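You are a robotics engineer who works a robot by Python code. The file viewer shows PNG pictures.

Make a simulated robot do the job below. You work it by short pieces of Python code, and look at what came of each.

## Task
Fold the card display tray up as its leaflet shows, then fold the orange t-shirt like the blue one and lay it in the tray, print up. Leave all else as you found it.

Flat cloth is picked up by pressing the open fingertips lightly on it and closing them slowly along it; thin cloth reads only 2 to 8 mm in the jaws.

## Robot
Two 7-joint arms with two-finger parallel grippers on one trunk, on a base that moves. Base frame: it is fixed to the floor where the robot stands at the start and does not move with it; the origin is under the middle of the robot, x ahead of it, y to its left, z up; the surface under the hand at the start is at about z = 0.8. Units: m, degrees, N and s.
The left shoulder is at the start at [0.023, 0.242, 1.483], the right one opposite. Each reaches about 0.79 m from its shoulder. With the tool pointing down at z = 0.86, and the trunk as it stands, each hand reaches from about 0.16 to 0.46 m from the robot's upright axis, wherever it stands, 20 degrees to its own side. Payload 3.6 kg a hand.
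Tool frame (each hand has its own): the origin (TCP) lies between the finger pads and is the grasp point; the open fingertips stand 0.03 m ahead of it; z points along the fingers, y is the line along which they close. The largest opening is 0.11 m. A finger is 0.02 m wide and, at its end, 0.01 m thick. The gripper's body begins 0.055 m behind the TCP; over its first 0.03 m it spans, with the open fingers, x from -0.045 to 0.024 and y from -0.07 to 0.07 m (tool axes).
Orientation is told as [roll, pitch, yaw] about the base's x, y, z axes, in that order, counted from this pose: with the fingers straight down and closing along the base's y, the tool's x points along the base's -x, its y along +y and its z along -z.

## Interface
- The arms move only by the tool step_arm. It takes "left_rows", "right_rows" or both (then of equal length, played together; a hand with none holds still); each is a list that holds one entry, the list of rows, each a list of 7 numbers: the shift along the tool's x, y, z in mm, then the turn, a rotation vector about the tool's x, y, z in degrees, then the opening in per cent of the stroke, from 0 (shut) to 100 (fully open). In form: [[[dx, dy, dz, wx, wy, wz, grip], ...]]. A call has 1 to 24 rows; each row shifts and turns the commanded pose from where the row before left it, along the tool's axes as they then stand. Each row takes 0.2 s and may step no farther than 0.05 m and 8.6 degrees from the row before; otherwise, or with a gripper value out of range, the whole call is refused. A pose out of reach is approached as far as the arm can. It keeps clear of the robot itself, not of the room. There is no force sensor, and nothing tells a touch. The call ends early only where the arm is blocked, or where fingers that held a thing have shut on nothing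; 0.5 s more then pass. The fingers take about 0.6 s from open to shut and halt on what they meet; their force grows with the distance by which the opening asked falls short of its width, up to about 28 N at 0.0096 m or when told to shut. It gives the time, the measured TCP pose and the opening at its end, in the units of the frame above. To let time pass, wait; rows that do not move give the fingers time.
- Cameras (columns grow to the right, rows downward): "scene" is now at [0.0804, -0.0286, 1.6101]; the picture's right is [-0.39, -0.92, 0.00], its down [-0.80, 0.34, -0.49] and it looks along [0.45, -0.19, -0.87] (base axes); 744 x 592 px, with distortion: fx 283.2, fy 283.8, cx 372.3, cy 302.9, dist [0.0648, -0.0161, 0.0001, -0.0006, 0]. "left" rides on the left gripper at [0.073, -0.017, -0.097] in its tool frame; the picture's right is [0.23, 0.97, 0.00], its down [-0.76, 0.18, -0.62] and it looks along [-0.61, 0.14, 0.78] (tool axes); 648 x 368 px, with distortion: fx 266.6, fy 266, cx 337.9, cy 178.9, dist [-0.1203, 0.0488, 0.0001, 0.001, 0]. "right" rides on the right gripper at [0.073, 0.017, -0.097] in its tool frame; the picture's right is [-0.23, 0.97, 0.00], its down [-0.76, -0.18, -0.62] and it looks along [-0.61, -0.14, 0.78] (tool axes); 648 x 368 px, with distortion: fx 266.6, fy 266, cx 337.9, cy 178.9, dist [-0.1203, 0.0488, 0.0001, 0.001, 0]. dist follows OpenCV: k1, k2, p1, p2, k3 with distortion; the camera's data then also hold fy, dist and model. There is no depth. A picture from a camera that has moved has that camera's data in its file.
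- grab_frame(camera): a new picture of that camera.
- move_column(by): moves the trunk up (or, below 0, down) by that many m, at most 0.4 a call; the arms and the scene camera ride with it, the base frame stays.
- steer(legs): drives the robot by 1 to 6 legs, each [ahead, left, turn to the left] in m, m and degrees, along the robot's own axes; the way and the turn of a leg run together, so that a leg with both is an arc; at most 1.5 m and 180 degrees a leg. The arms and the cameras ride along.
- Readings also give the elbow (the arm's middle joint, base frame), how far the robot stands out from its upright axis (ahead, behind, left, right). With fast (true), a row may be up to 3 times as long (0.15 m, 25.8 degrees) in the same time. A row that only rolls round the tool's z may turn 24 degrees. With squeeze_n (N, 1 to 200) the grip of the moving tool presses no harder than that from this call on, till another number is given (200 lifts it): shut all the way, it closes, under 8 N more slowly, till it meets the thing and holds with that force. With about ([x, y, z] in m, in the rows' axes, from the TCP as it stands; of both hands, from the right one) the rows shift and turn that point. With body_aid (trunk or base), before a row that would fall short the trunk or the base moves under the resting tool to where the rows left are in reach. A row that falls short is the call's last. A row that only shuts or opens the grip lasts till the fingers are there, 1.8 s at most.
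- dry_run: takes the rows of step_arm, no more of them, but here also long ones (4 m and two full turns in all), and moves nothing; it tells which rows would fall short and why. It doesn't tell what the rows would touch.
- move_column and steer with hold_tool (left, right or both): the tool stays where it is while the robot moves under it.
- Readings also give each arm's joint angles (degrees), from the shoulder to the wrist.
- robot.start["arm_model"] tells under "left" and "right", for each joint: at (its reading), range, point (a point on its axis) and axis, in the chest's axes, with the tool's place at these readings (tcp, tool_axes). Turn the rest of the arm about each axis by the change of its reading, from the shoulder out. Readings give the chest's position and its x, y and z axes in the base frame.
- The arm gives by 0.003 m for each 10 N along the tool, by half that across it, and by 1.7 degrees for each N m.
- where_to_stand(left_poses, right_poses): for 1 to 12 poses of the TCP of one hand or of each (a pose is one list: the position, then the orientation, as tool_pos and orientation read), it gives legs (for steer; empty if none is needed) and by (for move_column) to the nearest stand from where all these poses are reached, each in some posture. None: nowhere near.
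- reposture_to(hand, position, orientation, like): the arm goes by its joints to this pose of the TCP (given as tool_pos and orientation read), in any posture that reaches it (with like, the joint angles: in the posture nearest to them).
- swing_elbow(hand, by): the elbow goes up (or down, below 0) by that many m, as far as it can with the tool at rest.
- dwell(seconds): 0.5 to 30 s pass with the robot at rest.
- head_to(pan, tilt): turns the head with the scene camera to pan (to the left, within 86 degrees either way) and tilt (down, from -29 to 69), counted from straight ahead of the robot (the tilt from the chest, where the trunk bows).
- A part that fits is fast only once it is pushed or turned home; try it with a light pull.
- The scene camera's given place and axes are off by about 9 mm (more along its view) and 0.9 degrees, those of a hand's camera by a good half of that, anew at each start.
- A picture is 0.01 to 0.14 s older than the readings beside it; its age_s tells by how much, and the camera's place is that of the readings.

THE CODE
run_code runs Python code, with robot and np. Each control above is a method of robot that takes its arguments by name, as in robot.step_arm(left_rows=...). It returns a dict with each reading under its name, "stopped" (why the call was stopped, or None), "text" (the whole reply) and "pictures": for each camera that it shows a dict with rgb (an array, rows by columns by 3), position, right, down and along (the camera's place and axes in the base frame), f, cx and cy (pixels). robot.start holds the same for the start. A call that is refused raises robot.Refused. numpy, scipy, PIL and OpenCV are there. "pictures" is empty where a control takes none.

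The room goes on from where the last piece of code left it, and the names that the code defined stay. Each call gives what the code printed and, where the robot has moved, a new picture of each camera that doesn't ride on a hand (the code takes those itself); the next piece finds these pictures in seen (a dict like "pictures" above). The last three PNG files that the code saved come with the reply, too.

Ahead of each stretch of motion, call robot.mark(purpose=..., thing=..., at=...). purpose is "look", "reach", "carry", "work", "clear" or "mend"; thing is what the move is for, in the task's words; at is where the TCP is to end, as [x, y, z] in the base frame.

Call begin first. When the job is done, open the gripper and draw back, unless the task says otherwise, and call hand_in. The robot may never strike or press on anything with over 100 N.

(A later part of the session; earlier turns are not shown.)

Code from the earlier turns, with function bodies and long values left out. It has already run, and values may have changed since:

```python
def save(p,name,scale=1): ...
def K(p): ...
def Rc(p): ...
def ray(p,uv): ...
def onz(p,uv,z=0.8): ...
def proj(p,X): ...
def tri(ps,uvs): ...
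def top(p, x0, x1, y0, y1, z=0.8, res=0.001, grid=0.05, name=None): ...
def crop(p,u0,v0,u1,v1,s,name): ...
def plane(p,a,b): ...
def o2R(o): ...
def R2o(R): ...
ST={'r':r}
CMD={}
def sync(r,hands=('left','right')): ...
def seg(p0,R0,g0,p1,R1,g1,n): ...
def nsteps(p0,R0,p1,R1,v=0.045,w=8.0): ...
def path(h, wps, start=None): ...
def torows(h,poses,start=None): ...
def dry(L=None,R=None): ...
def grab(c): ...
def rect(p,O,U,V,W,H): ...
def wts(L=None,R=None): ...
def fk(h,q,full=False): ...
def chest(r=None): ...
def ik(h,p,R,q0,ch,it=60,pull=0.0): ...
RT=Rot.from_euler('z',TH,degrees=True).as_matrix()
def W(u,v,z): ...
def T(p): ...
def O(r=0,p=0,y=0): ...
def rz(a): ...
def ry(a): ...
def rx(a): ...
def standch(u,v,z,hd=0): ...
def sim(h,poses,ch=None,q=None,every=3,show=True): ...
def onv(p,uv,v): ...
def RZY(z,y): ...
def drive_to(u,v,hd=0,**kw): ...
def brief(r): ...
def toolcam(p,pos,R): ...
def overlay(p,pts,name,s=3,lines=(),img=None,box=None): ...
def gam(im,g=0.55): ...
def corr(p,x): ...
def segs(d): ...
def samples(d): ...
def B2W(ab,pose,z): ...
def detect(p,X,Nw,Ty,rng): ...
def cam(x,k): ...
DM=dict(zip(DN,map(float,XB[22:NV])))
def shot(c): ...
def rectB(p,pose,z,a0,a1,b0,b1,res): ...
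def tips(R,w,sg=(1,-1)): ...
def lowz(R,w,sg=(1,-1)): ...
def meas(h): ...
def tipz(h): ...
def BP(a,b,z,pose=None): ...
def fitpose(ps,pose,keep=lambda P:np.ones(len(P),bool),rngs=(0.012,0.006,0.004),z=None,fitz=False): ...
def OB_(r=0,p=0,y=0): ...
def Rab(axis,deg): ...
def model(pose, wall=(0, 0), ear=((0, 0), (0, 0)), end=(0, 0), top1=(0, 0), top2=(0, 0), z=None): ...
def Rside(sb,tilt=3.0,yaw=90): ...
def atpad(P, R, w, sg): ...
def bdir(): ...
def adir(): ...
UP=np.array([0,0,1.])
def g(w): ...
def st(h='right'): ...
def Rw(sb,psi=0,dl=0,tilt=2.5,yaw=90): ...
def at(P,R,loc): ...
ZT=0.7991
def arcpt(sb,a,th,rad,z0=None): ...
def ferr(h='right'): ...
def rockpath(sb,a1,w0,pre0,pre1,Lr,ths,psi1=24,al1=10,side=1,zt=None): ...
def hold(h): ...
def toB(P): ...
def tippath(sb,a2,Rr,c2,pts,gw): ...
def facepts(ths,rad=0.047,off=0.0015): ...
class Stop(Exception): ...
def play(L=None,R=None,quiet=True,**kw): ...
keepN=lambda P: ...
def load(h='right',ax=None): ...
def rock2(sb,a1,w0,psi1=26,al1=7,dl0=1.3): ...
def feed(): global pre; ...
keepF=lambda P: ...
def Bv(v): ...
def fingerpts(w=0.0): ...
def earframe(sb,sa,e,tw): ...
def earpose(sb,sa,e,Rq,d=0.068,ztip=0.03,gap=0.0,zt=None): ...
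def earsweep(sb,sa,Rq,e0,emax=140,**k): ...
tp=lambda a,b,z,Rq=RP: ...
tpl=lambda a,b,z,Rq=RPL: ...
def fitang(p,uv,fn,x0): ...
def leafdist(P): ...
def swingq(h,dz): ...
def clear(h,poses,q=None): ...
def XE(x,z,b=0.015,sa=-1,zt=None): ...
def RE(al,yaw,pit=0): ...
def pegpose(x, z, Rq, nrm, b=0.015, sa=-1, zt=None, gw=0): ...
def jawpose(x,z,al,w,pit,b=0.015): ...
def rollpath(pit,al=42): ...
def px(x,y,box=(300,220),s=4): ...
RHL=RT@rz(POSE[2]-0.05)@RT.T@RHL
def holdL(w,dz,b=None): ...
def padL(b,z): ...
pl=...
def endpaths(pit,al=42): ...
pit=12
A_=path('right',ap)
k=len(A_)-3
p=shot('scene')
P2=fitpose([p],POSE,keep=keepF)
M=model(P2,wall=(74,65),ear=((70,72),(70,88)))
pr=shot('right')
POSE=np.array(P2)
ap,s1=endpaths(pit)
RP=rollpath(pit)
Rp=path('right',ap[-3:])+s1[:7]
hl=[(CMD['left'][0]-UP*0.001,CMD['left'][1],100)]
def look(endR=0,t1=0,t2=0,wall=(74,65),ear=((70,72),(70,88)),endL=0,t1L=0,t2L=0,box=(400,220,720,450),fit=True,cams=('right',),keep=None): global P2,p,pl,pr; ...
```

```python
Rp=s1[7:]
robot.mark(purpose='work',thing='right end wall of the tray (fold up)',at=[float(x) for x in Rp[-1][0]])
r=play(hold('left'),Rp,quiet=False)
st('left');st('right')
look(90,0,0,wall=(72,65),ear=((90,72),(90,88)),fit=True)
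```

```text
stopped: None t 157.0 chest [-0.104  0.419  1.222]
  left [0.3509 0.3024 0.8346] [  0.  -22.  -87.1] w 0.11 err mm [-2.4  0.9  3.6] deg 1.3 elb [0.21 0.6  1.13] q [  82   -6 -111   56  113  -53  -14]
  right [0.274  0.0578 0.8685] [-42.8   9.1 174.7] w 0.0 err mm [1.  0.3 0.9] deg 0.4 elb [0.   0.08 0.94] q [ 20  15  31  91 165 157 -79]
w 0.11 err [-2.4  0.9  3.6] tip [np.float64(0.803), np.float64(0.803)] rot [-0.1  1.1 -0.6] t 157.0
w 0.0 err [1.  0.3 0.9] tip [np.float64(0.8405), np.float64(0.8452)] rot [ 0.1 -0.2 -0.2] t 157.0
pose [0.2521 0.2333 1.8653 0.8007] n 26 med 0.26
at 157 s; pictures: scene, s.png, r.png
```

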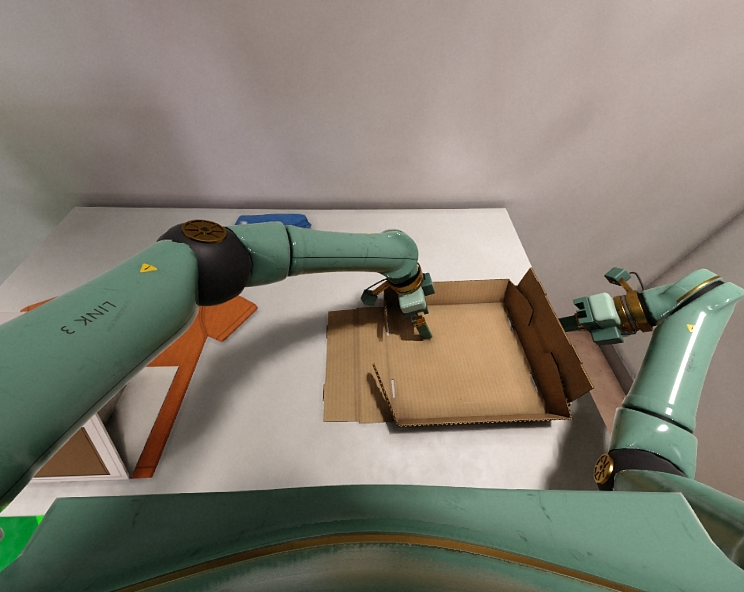

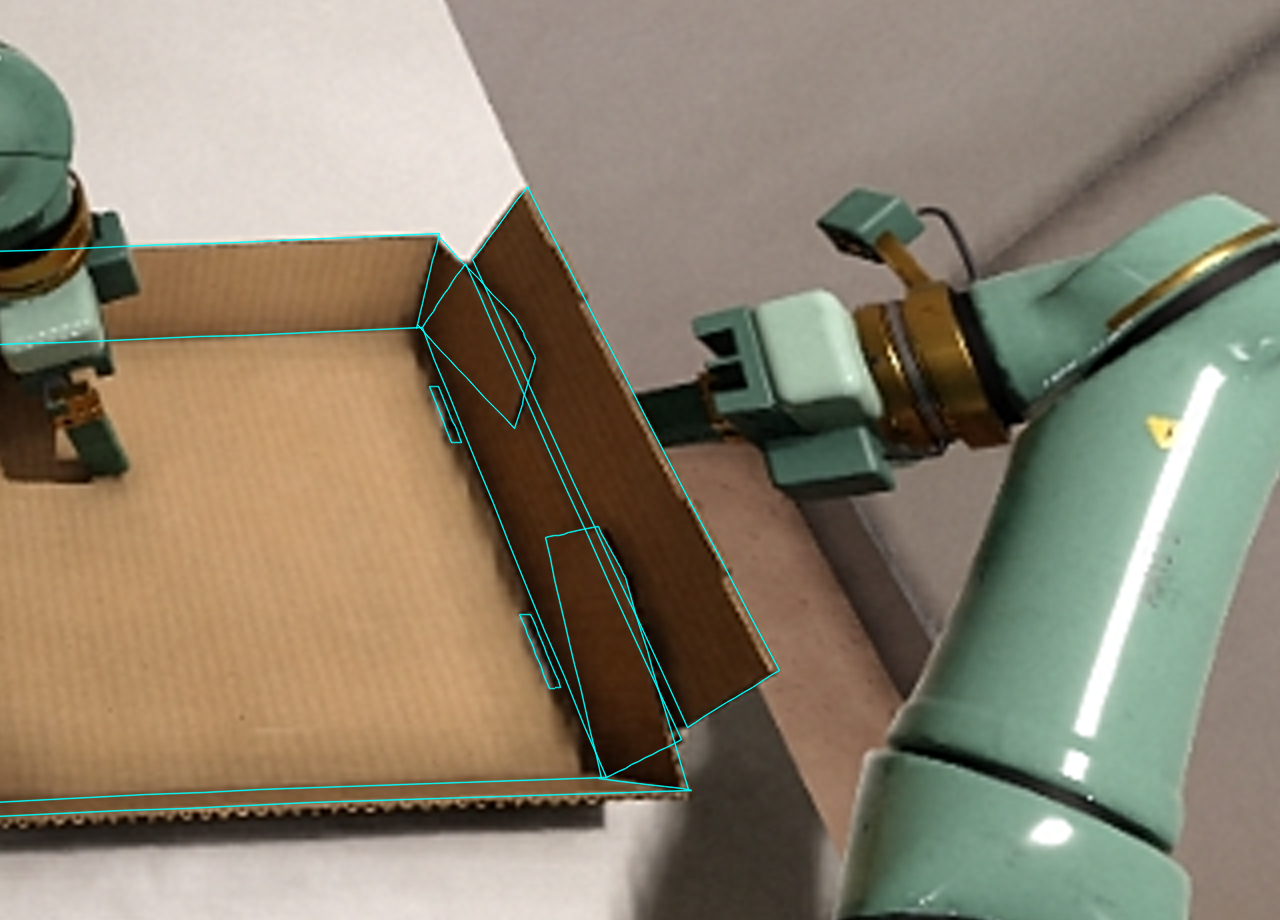

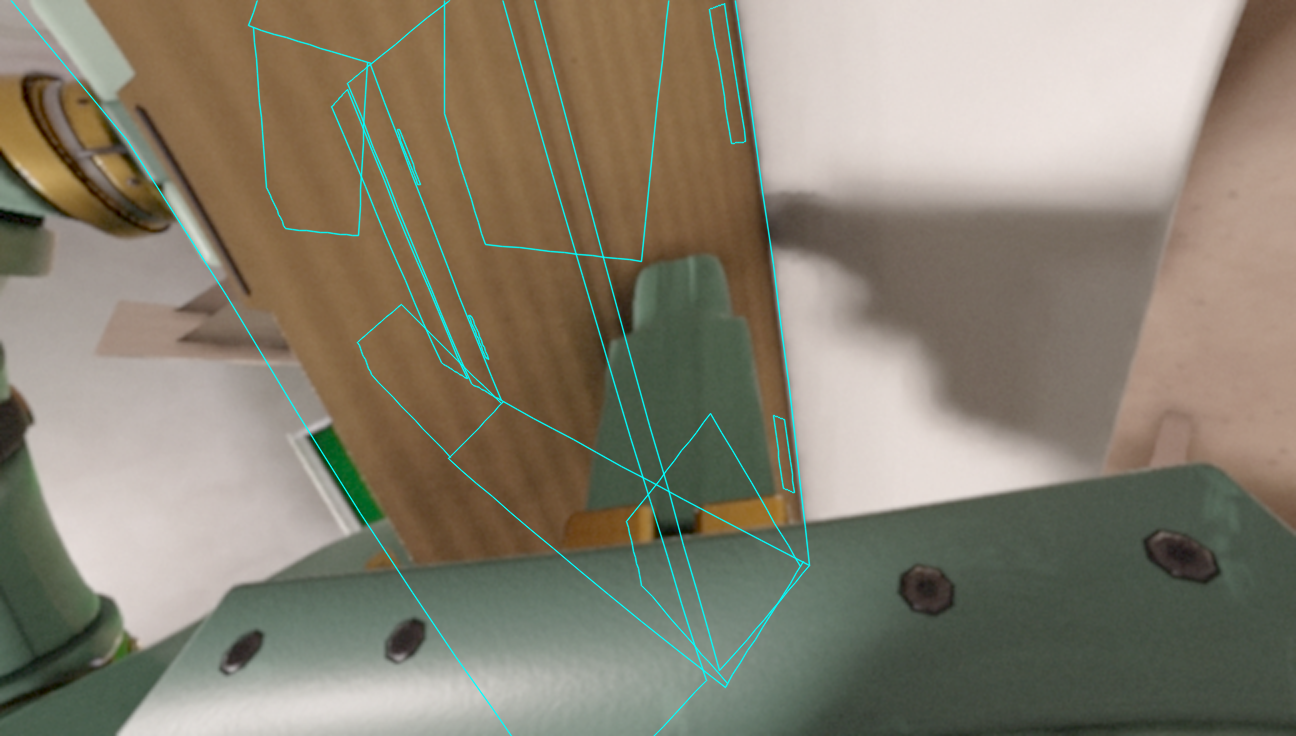

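```python
overlay(p,[],'s.png',8,img=gam(p['rgb']),box=(480,255,620,440))
pl=shot('left'); M=model(P2,wall=(68,65),ear=((90,72),(90,88)),end=(87,0)); overlay(pl,[],'l.png',2,lines=list(M.values()),img=gam(pl['rgb']))
overlay(p,[],'s2.png',5,img=gam(p['rgb']),lines=list(M.values()),box=(310,255,620,440))
```

```text
at 157 s; pictures: s.png, l.png, s2.png
```

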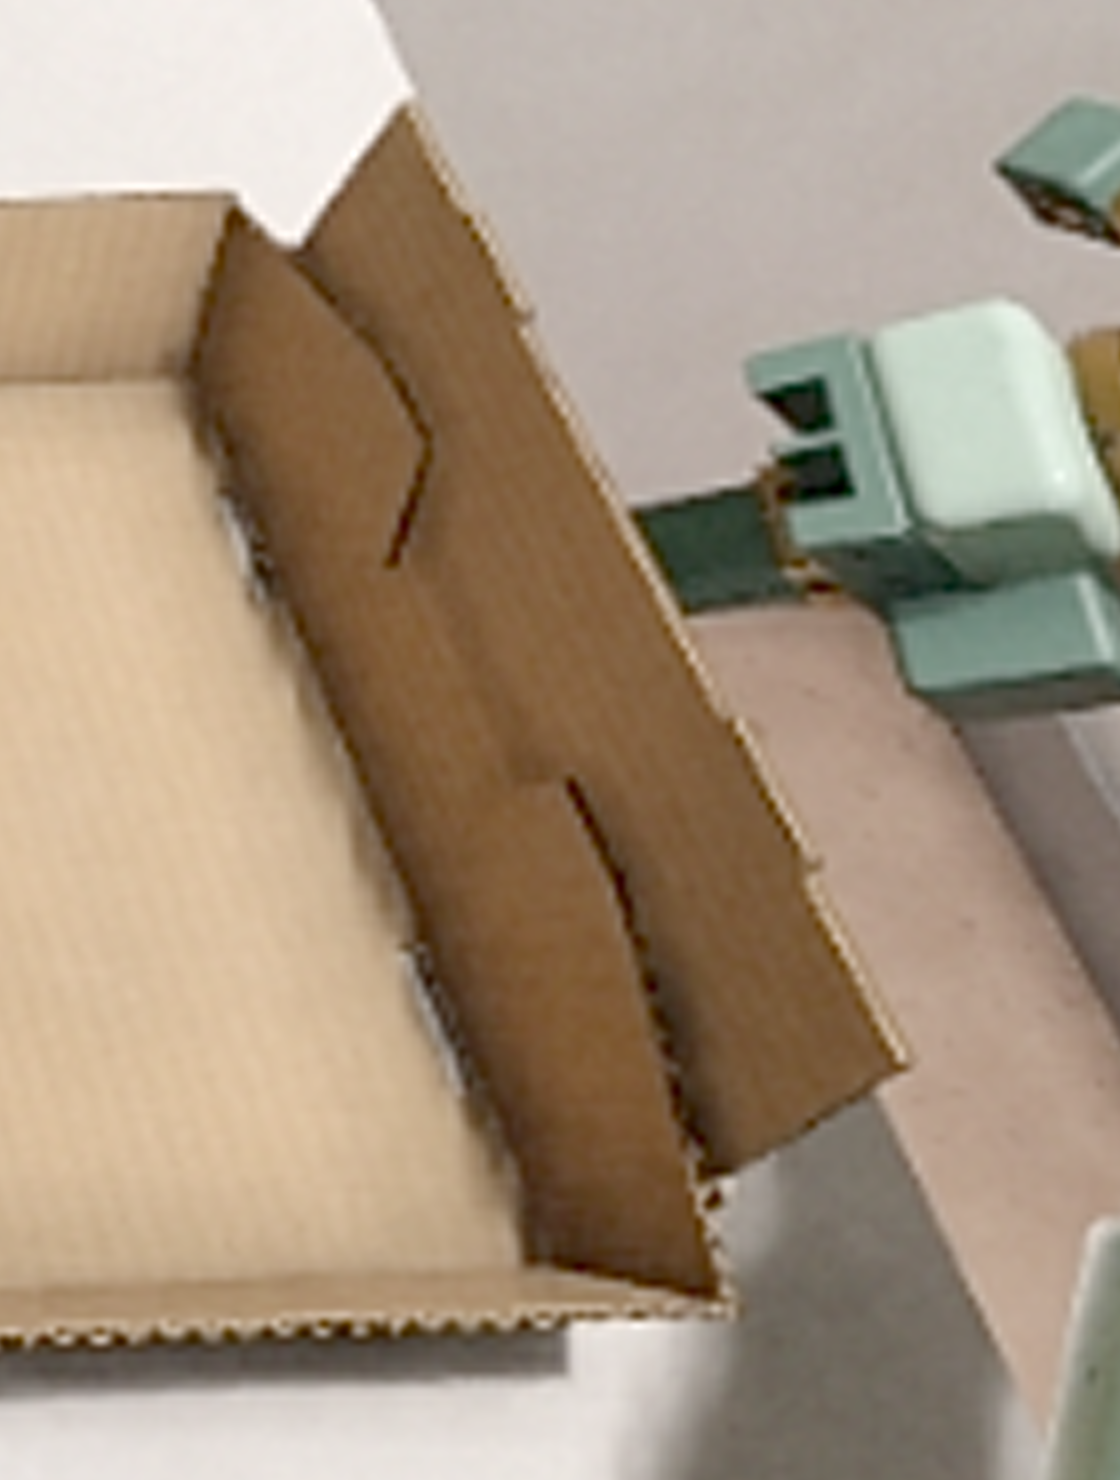

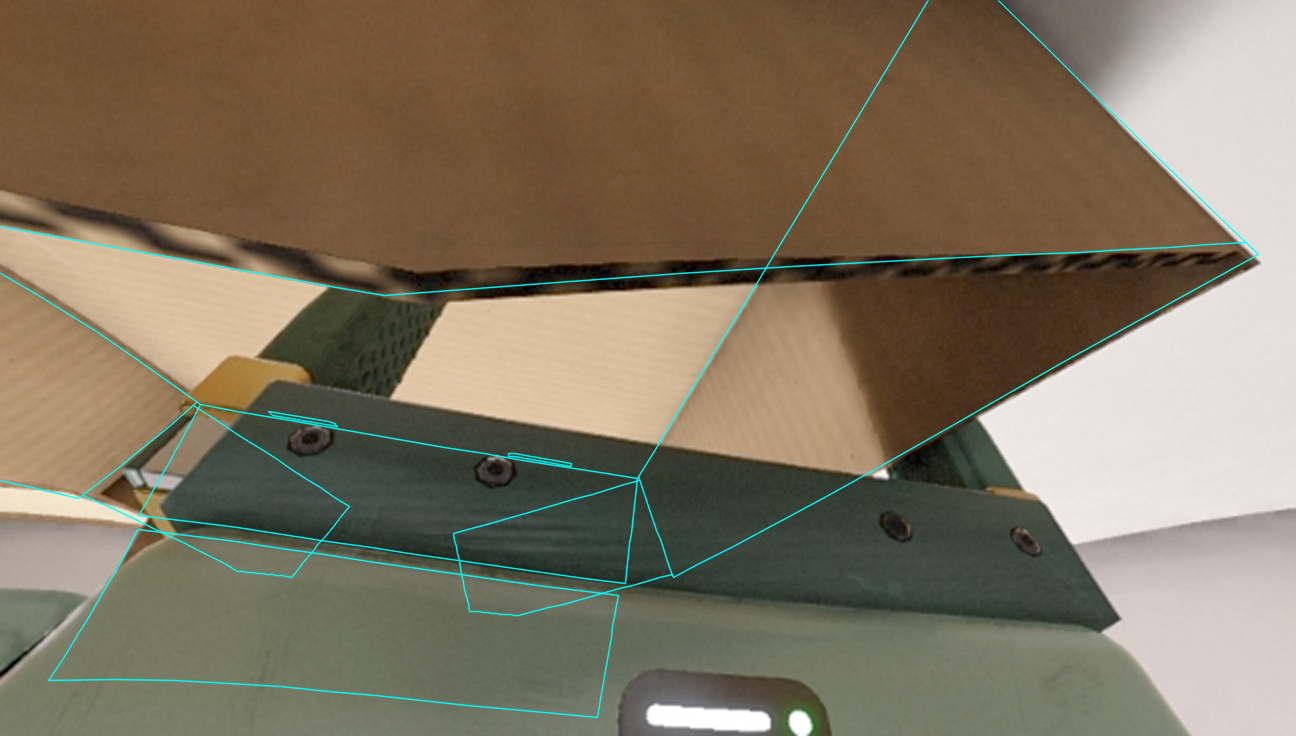

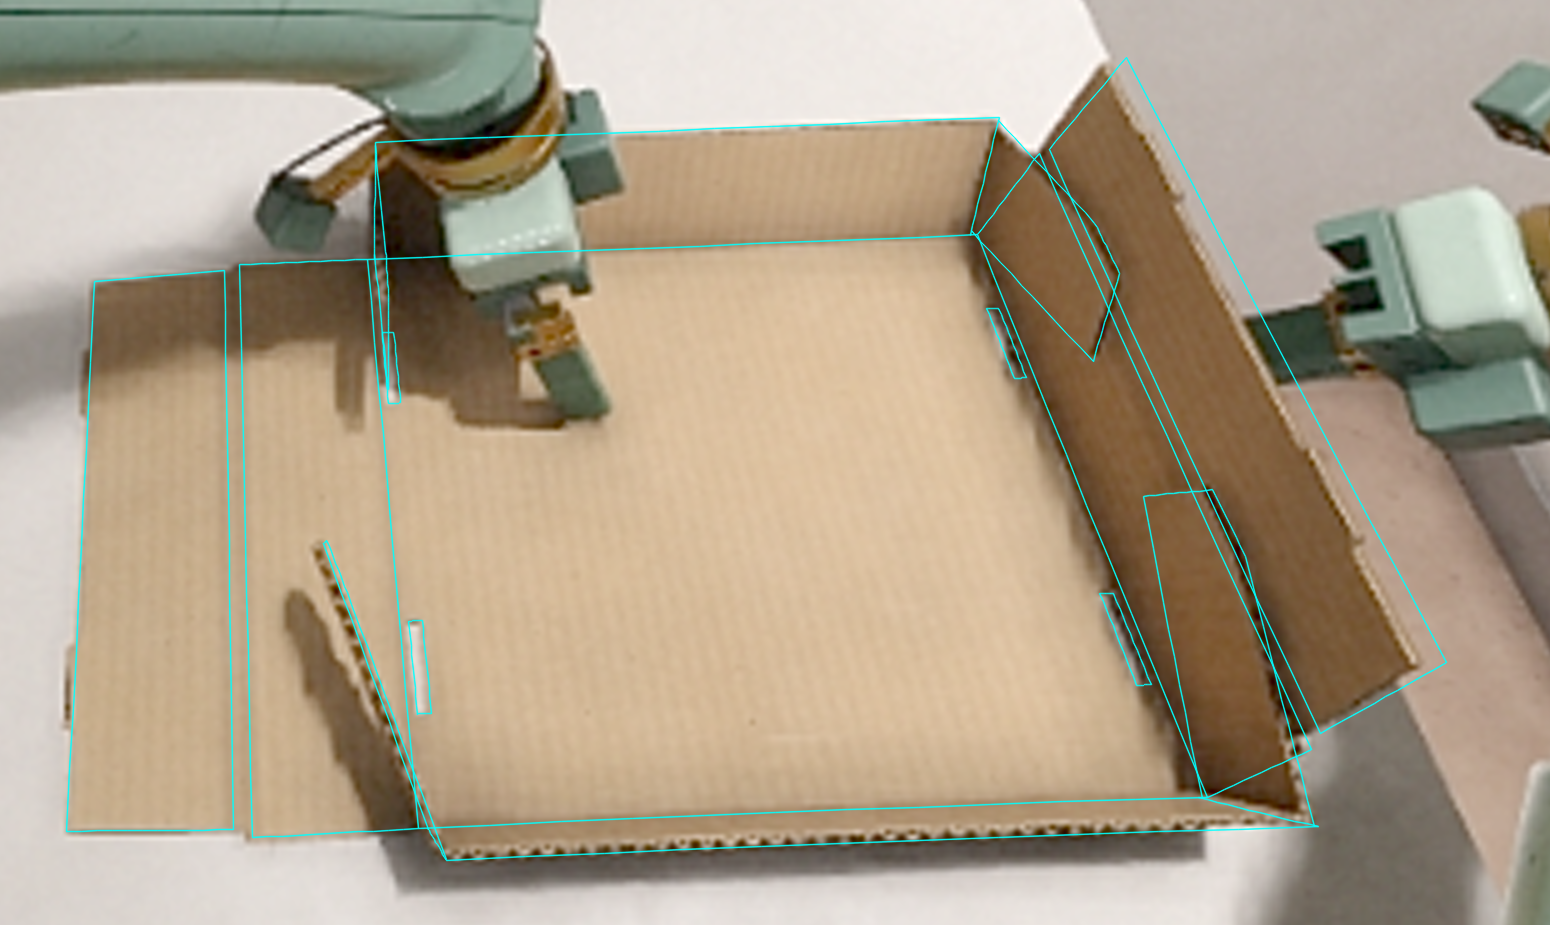

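```python
POSE=np.array(P2)
pm,Rm,w=meas('left'); nt=toB(pm+Rm@np.array([0.01,-w/2,0.03])); ft=toB(pm+Rm@np.array([0.01,w/2,0.03]))
print(np.round(nt,4),np.round(ft,4))
RHL=RT@rz(POSE[2]-3.04)@RT.T@RHL
aL=float(nt[0]); bN=float(nt[1])
wend=0.1318-bN; print('wend',wend)
ws=np.linspace(0.11,wend,9)[1:]
Lp=[holdL(w_,-0.0042) for w_ in ws]
robot.mark(purpose='work',thing='far long wall of the tray (bring upright)',at=[float(x) for x in Lp[-1][0]])
try:
    r=play(Lp,hold('right'),quiet=False)
except Stop as e: print('STOP',e)
st('left');st('right')
look(89,2,1,wall=(69,88),ear=((90,72),(90,88)),fit=True,cams=('left',),box=(310,255,620,440))
```

```text
[0.0629 0.046  0.803 ] [0.0649 0.156  0.803 ]
wend 0.08580097040814691
stopped: None t 158.8 chest [-0.103  0.419  1.222]
  left [0.3396 0.3016 0.8348] [  0.3 -22.3 -87.9] w 0.0855 err mm [1.4 0.4 3.2] deg 0.9 elb [0.21 0.61 1.13] q [  82   -4 -112   60  110  -52  -11]
  right [0.2735 0.0578 0.8678] [-42.9   8.9 174.8] w 0.0 err mm [0.5 0.3 0.2] deg 0.3 elb [0.   0.08 0.94] q [ 20  15  31  91 165 157 -79]
w 0.0855 err [1.4 0.4 3.2] tip [np.float64(0.8035), np.float64(0.803)] rot [-0.3  0.8 -0.1] t 158.8
w 0.0 err [0.5 0.3 0.2] tip [np.float64(0.8398), np.float64(0.8445)] rot [ 0.3 -0.  -0.1] t 158.8
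pose [0.2511 0.2337 1.8024 0.8007] n 23 med 0.31
at 159 s; pictures: scene, s.png, l.png
```

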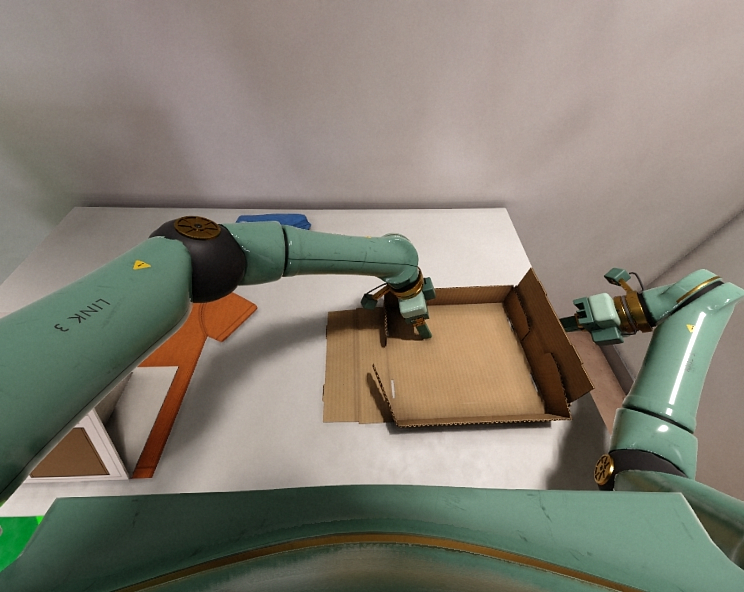

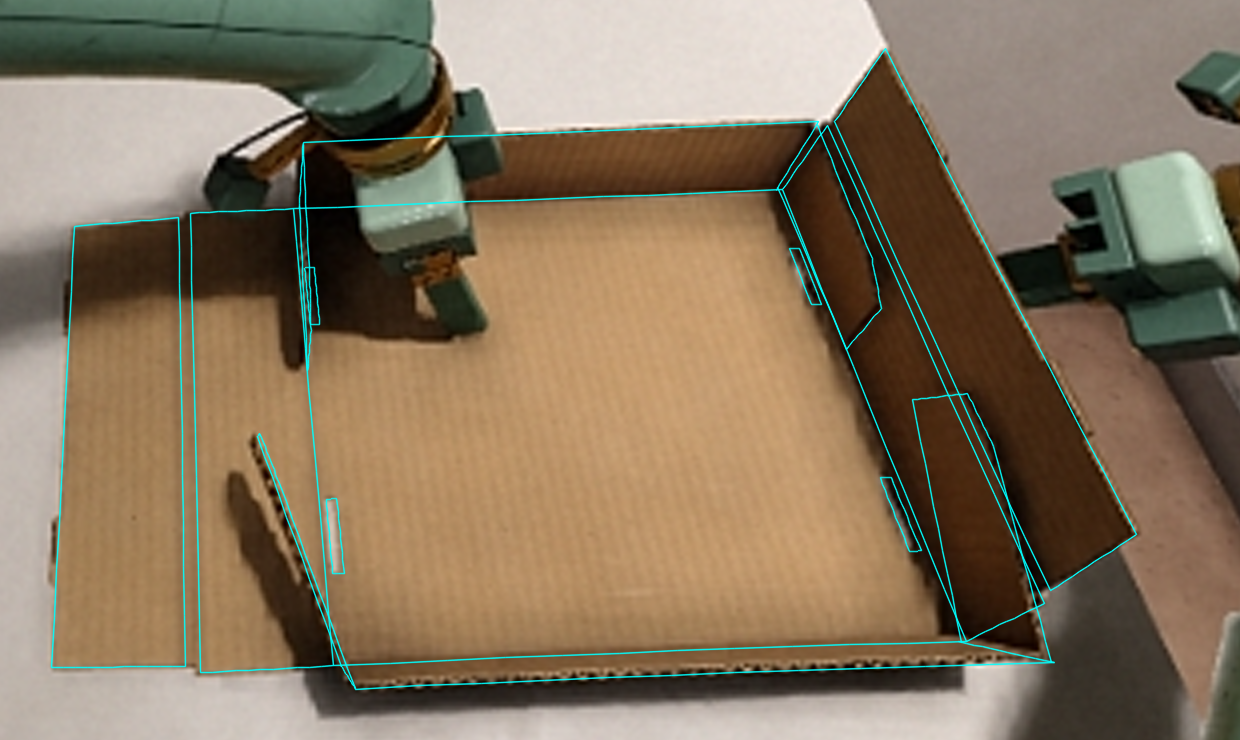

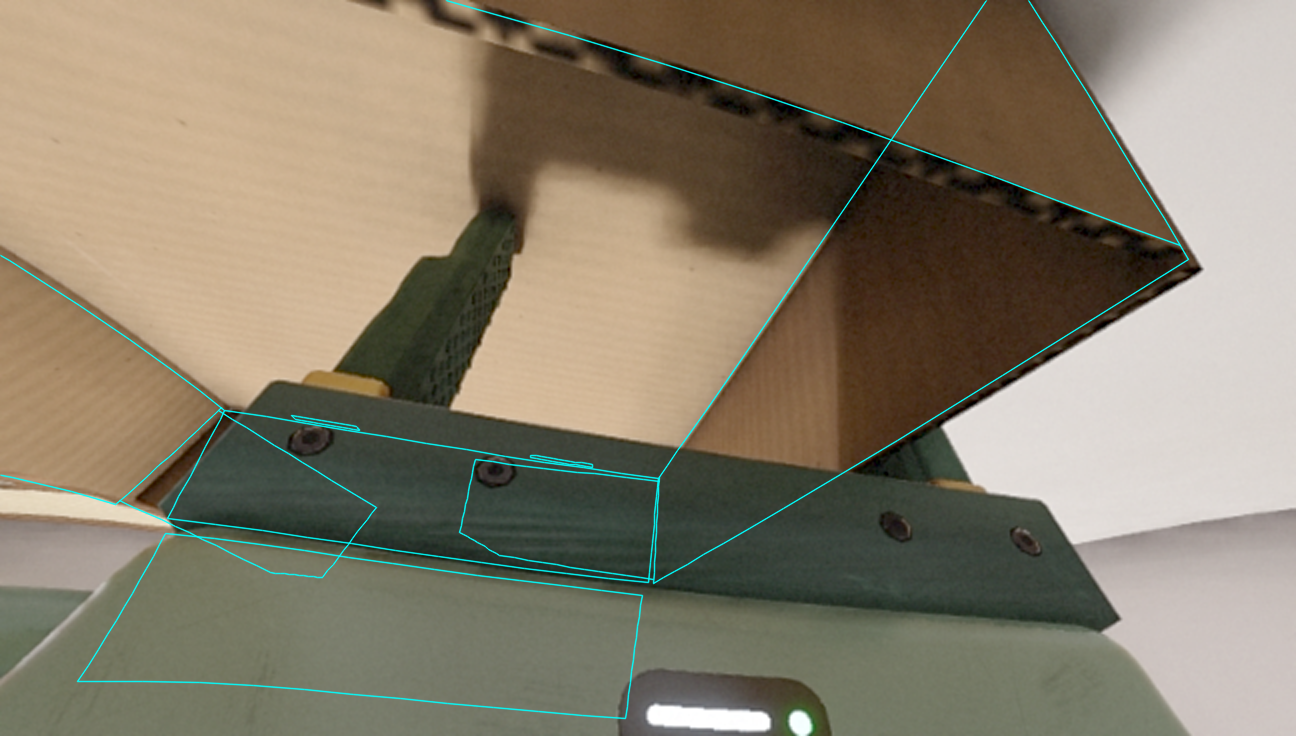

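```python
POSE=np.array(P2)
def rollA(pit,al=42):
    o=[]
    for w,px,pz in ((0.0,-0.001,0.066),(0.0,0.001,0.078),(0.004,0.006,0.089),(0.015,0.014,0.094),(0.028,0.023,0.091),(0.04,0.032,0.086)):
        o.append(jawpose(px-(w+0.008)*np.cos(np.radians(al)),pz-(w+0.008)*np.sin(np.radians(al)),al,w,pit))
    return o
pit=12
RA=rollA(pit); RB=[jawpose(-0.003,0.054,a_,0.04,pit) for a_ in (36,30,24)]
r=dry(None,RA+RB)
if 'every row' in r['text']:
    robot.mark(purpose='work',thing='right inner wall of the tray (roll in)',at=[float(x) for x in RB[-1][0]])
    try: r=play(hold('left'),RA+RB,quiet=False)
    except Stop as e: print('STOP',e)
    st('left');st('right')
    look(90,45,35,wall=(75,87),ear=((100,72),(90,88)),fit=True,cams=('right',),box=(400,220,720,450))
```

```text
every row is in reach
stopped: None t 161.1 chest [-0.104  0.419  1.222]
Traceback (most recent call last):
  File "code79", line 12, in <module>
    try: r=play(hold('left'),RA+RB,quiet=False)
           ~~~~^^^^^^^^^^^^^^^^^^^^^^^^^^^^^^^^
  File "code42", line 16, in play
    if not quiet: brief(r)
                  ~~~~~^^^
  File "code11", line 10, in brief
    e=(np.array(r[h+'_tool_pos'])-CMD[h][0])@RT; Rm=o2R(r[h+'_orientation'])
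                                                    ~~~^^^^^^^^^^^^^^^^^^^^^
  File "code4", line 4, in o2R
    def o2R(o): return Rot.from_euler('xyz',o,degrees=True).as_matrix()@RB
                       ~~~~~~~~~~~~~~~~~~~~~~~~~~~~~~~~~~~~~~~~~~~~~~~~^~~
ValueError: setting an array element with a sequence. The requested array has an inhomogeneous shape after 2 dimensions. The detected shape was (3, 3) + inhomogeneous part.
at 161 s; pictures: scene
```

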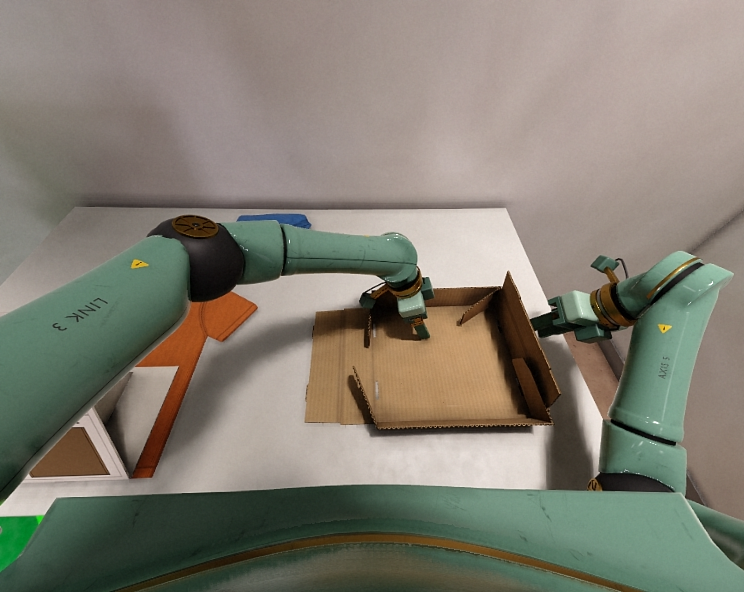

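```python
rollB=RB; RB=np.diag([-1.,1.,-1.])
brief(ST['r']); st('left'); st('right')
p=shot('scene')
P2=fitpose([p],[0.249,0.265,1.0],keep=lambda P:(np.abs(P[:,1])<0.126)&(P[:,0]>0.1))
M=model(P2,wall=(71,87),ear=((92,72),(130,88)),end=(90,0),top1=(5,0),top2=(5,0))
overlay(p,[],'s.png',5,img=gam(p['rgb']),lines=list(M.values()),box=(290,245,620,440))
pr=shot('right'); overlay(pr,[],'r.png',2,lines=list(M.values()),img=gam(pr['rgb']))
overlay(p,[],'s2.png',8,img=gam(p['rgb']),box=(440,255,600,440))
```

```text
stopped: None t 161.1 chest [-0.104  0.419  1.222]
  left [0.339  0.3054 0.8357] [ -0.1 -21.6 -88.4] w 0.0858 err mm [0.8 4.2 4.1] deg 1.5 elb [0.21 0.61 1.13] q [  82   -4 -112   61  111  -53  -12]
  right [0.2641 0.0861 0.8876] [-23.6  11.1 176.7] w 0.038 err mm [-0.3 -4.1 -0.4] deg 0.9 elb [-0.02  0.1   0.92] q [ 15  13  22 111 152 156 -70]
w 0.0858 err [0.8 4.2 4.1] tip [np.float64(0.804), np.float64(0.8042)] rot [ 0.4  1.2 -0.7] t 161.1
w 0.038 err [-0.3 -4.1 -0.4] tip [np.float64(0.8485), np.float64(0.8662)] rot [-0.9 -0.1 -0.3] t 161.1
pose [0.2465 0.2652 0.7804 0.8007] n 23 med 0.17
at 161 s; pictures: s.png, r.png, s2.png
```

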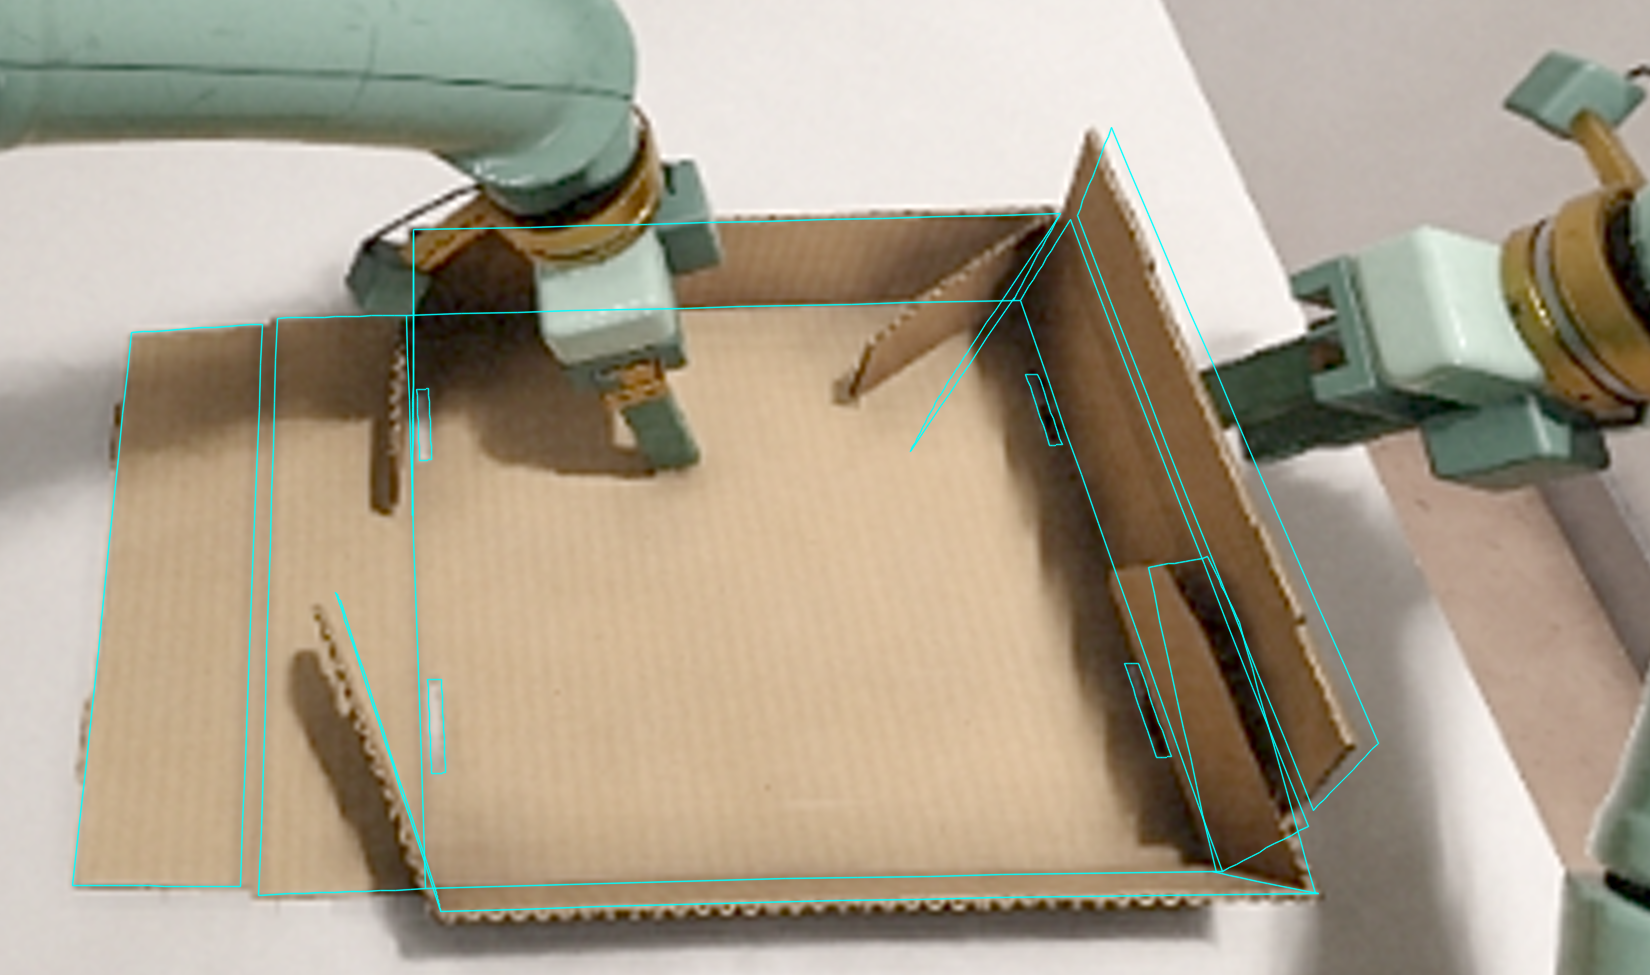

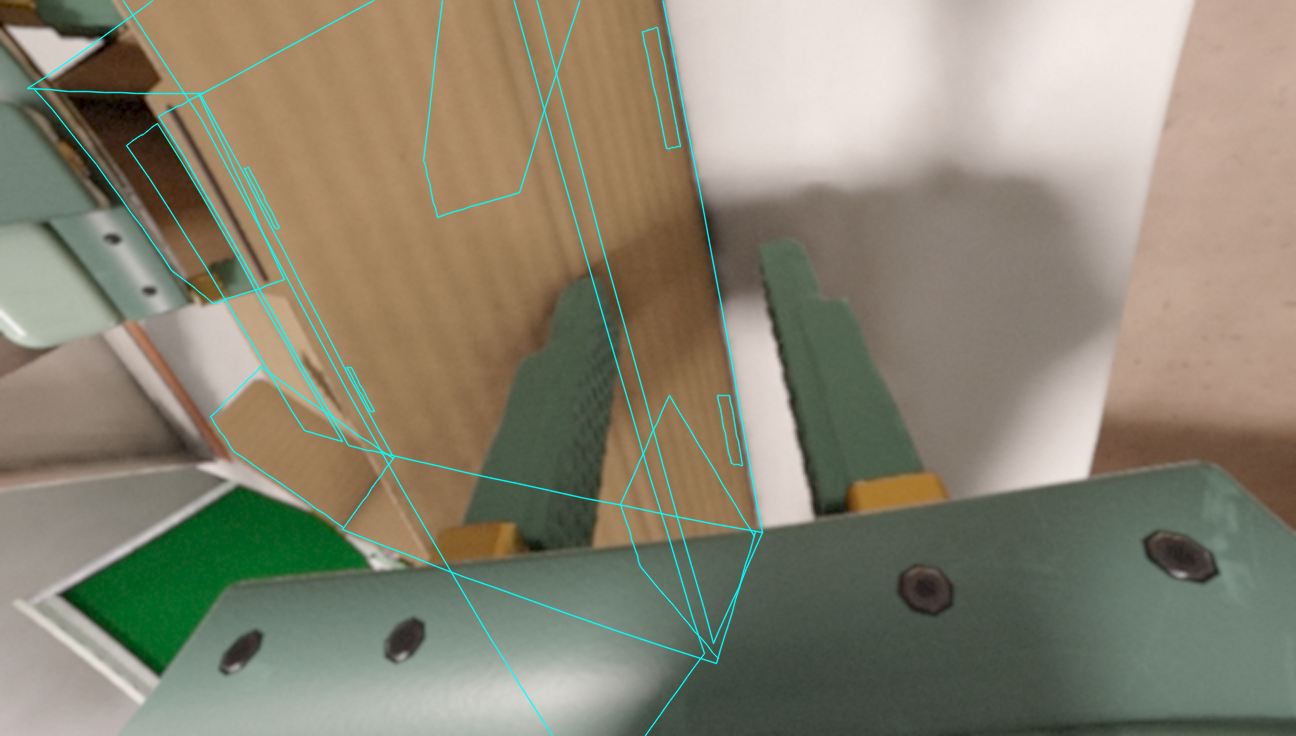

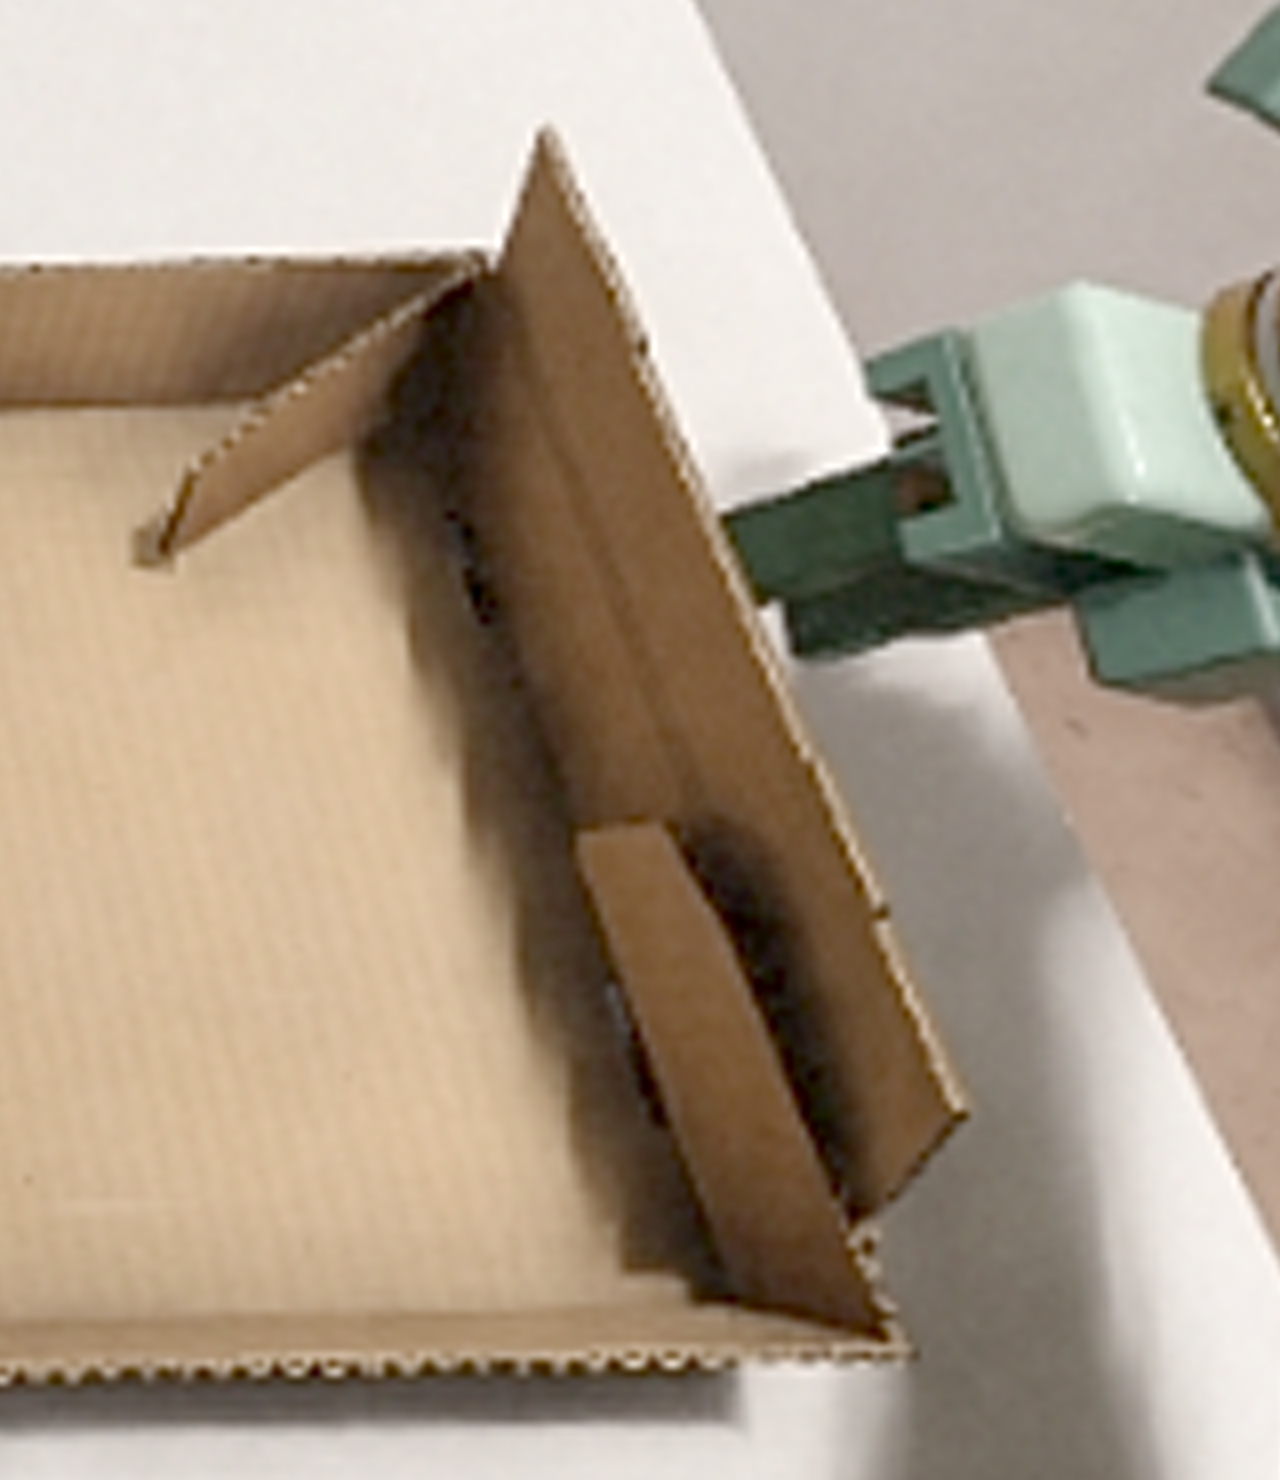

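```python
POSE=np.array(P2)
def tipin(px,pz,al,w,pit,b=0.015,back=0.008):
    Rq=RE(al,180,pit); return (at(XE(px,pz,b),Rq,[0,-w/2-back,0.03]),Rq,g(w))
pm,Rm,w=meas('right'); c=toB(pm+Rm@np.array([0,-w/2-0.008,0.03])); print('inner tip x,b,z',c[0]+0.1472,c[1],c[2]-ZT)
bb=0.018
Rp=[tipin(-0.006,0.073,25,0.04,12,bb),tipin(-0.017,0.077,27,0.043,12,bb),tipin(-0.022,0.097,30,0.049,13,bb),tipin(-0.022,0.116,32,0.055,14,bb)]
fut=[tipin(0.002+0.052*np.sin(np.radians(f)),0.066+0.052*np.cos(np.radians(f)),a_,0.055,14,bb) for f,a_ in ((0,34),(20,38),(45,38),(70,25),(90,13))]
r=dry(None,Rp+fut)
if 'every row' in r['text']:
    robot.mark(purpose='mend',thing='right inner wall of the tray',at=[float(x) for x in Rp[-1][0]])
    try: r=play(hold('left'),Rp,quiet=False)
    except Stop as e: print('STOP',e)
    st('left');st('right')
    keepL=lambda P:(np.abs(P[:,1])<0.126)&(P[:,0]>0.1)
    look(77,4,4,wall=(71,87),ear=((88,72),(90,88)),fit=True,cams=('right',),box=(290,235,640,440),keep=keepL)
```

```text
inner tip x,b,z 0.004340260551023989 0.020901256242293244 0.07213060763222068
every row is in reach
stopped: None t 162.3 chest [-0.104  0.42   1.222]
  left [0.3377 0.3031 0.8345] [  0.1 -21.9 -88.4] w 0.0861 err mm [-0.5  1.8  2.9] deg 1.2 elb [0.21 0.61 1.13] q [  82   -4 -112   61  111  -52  -11]
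  right [0.2608 0.0509 0.9204] [-32.7  12.  173.1] w 0.0543 err mm [ 0.6  0.2 -0.6] deg 0.2 elb [-0.01  0.06  0.94] q [ 17  18  29 108 160 163 -73]
w 0.0861 err [-0.5  1.8  2.9] tip [np.float64(0.803), np.float64(0.8029)] rot [ 0.1  1.  -0.7] t 162.3
w 0.0543 err [ 0.6  0.2 -0.6] tip [np.float64(0.8756), np.float64(0.908)] rot [-0.1 -0.2 -0.2] t 162.3
pose [0.2449 0.2639 0.5202 0.8007] n 25 med 0.2
at 162 s; pictures: scene, s.png, r.png
```

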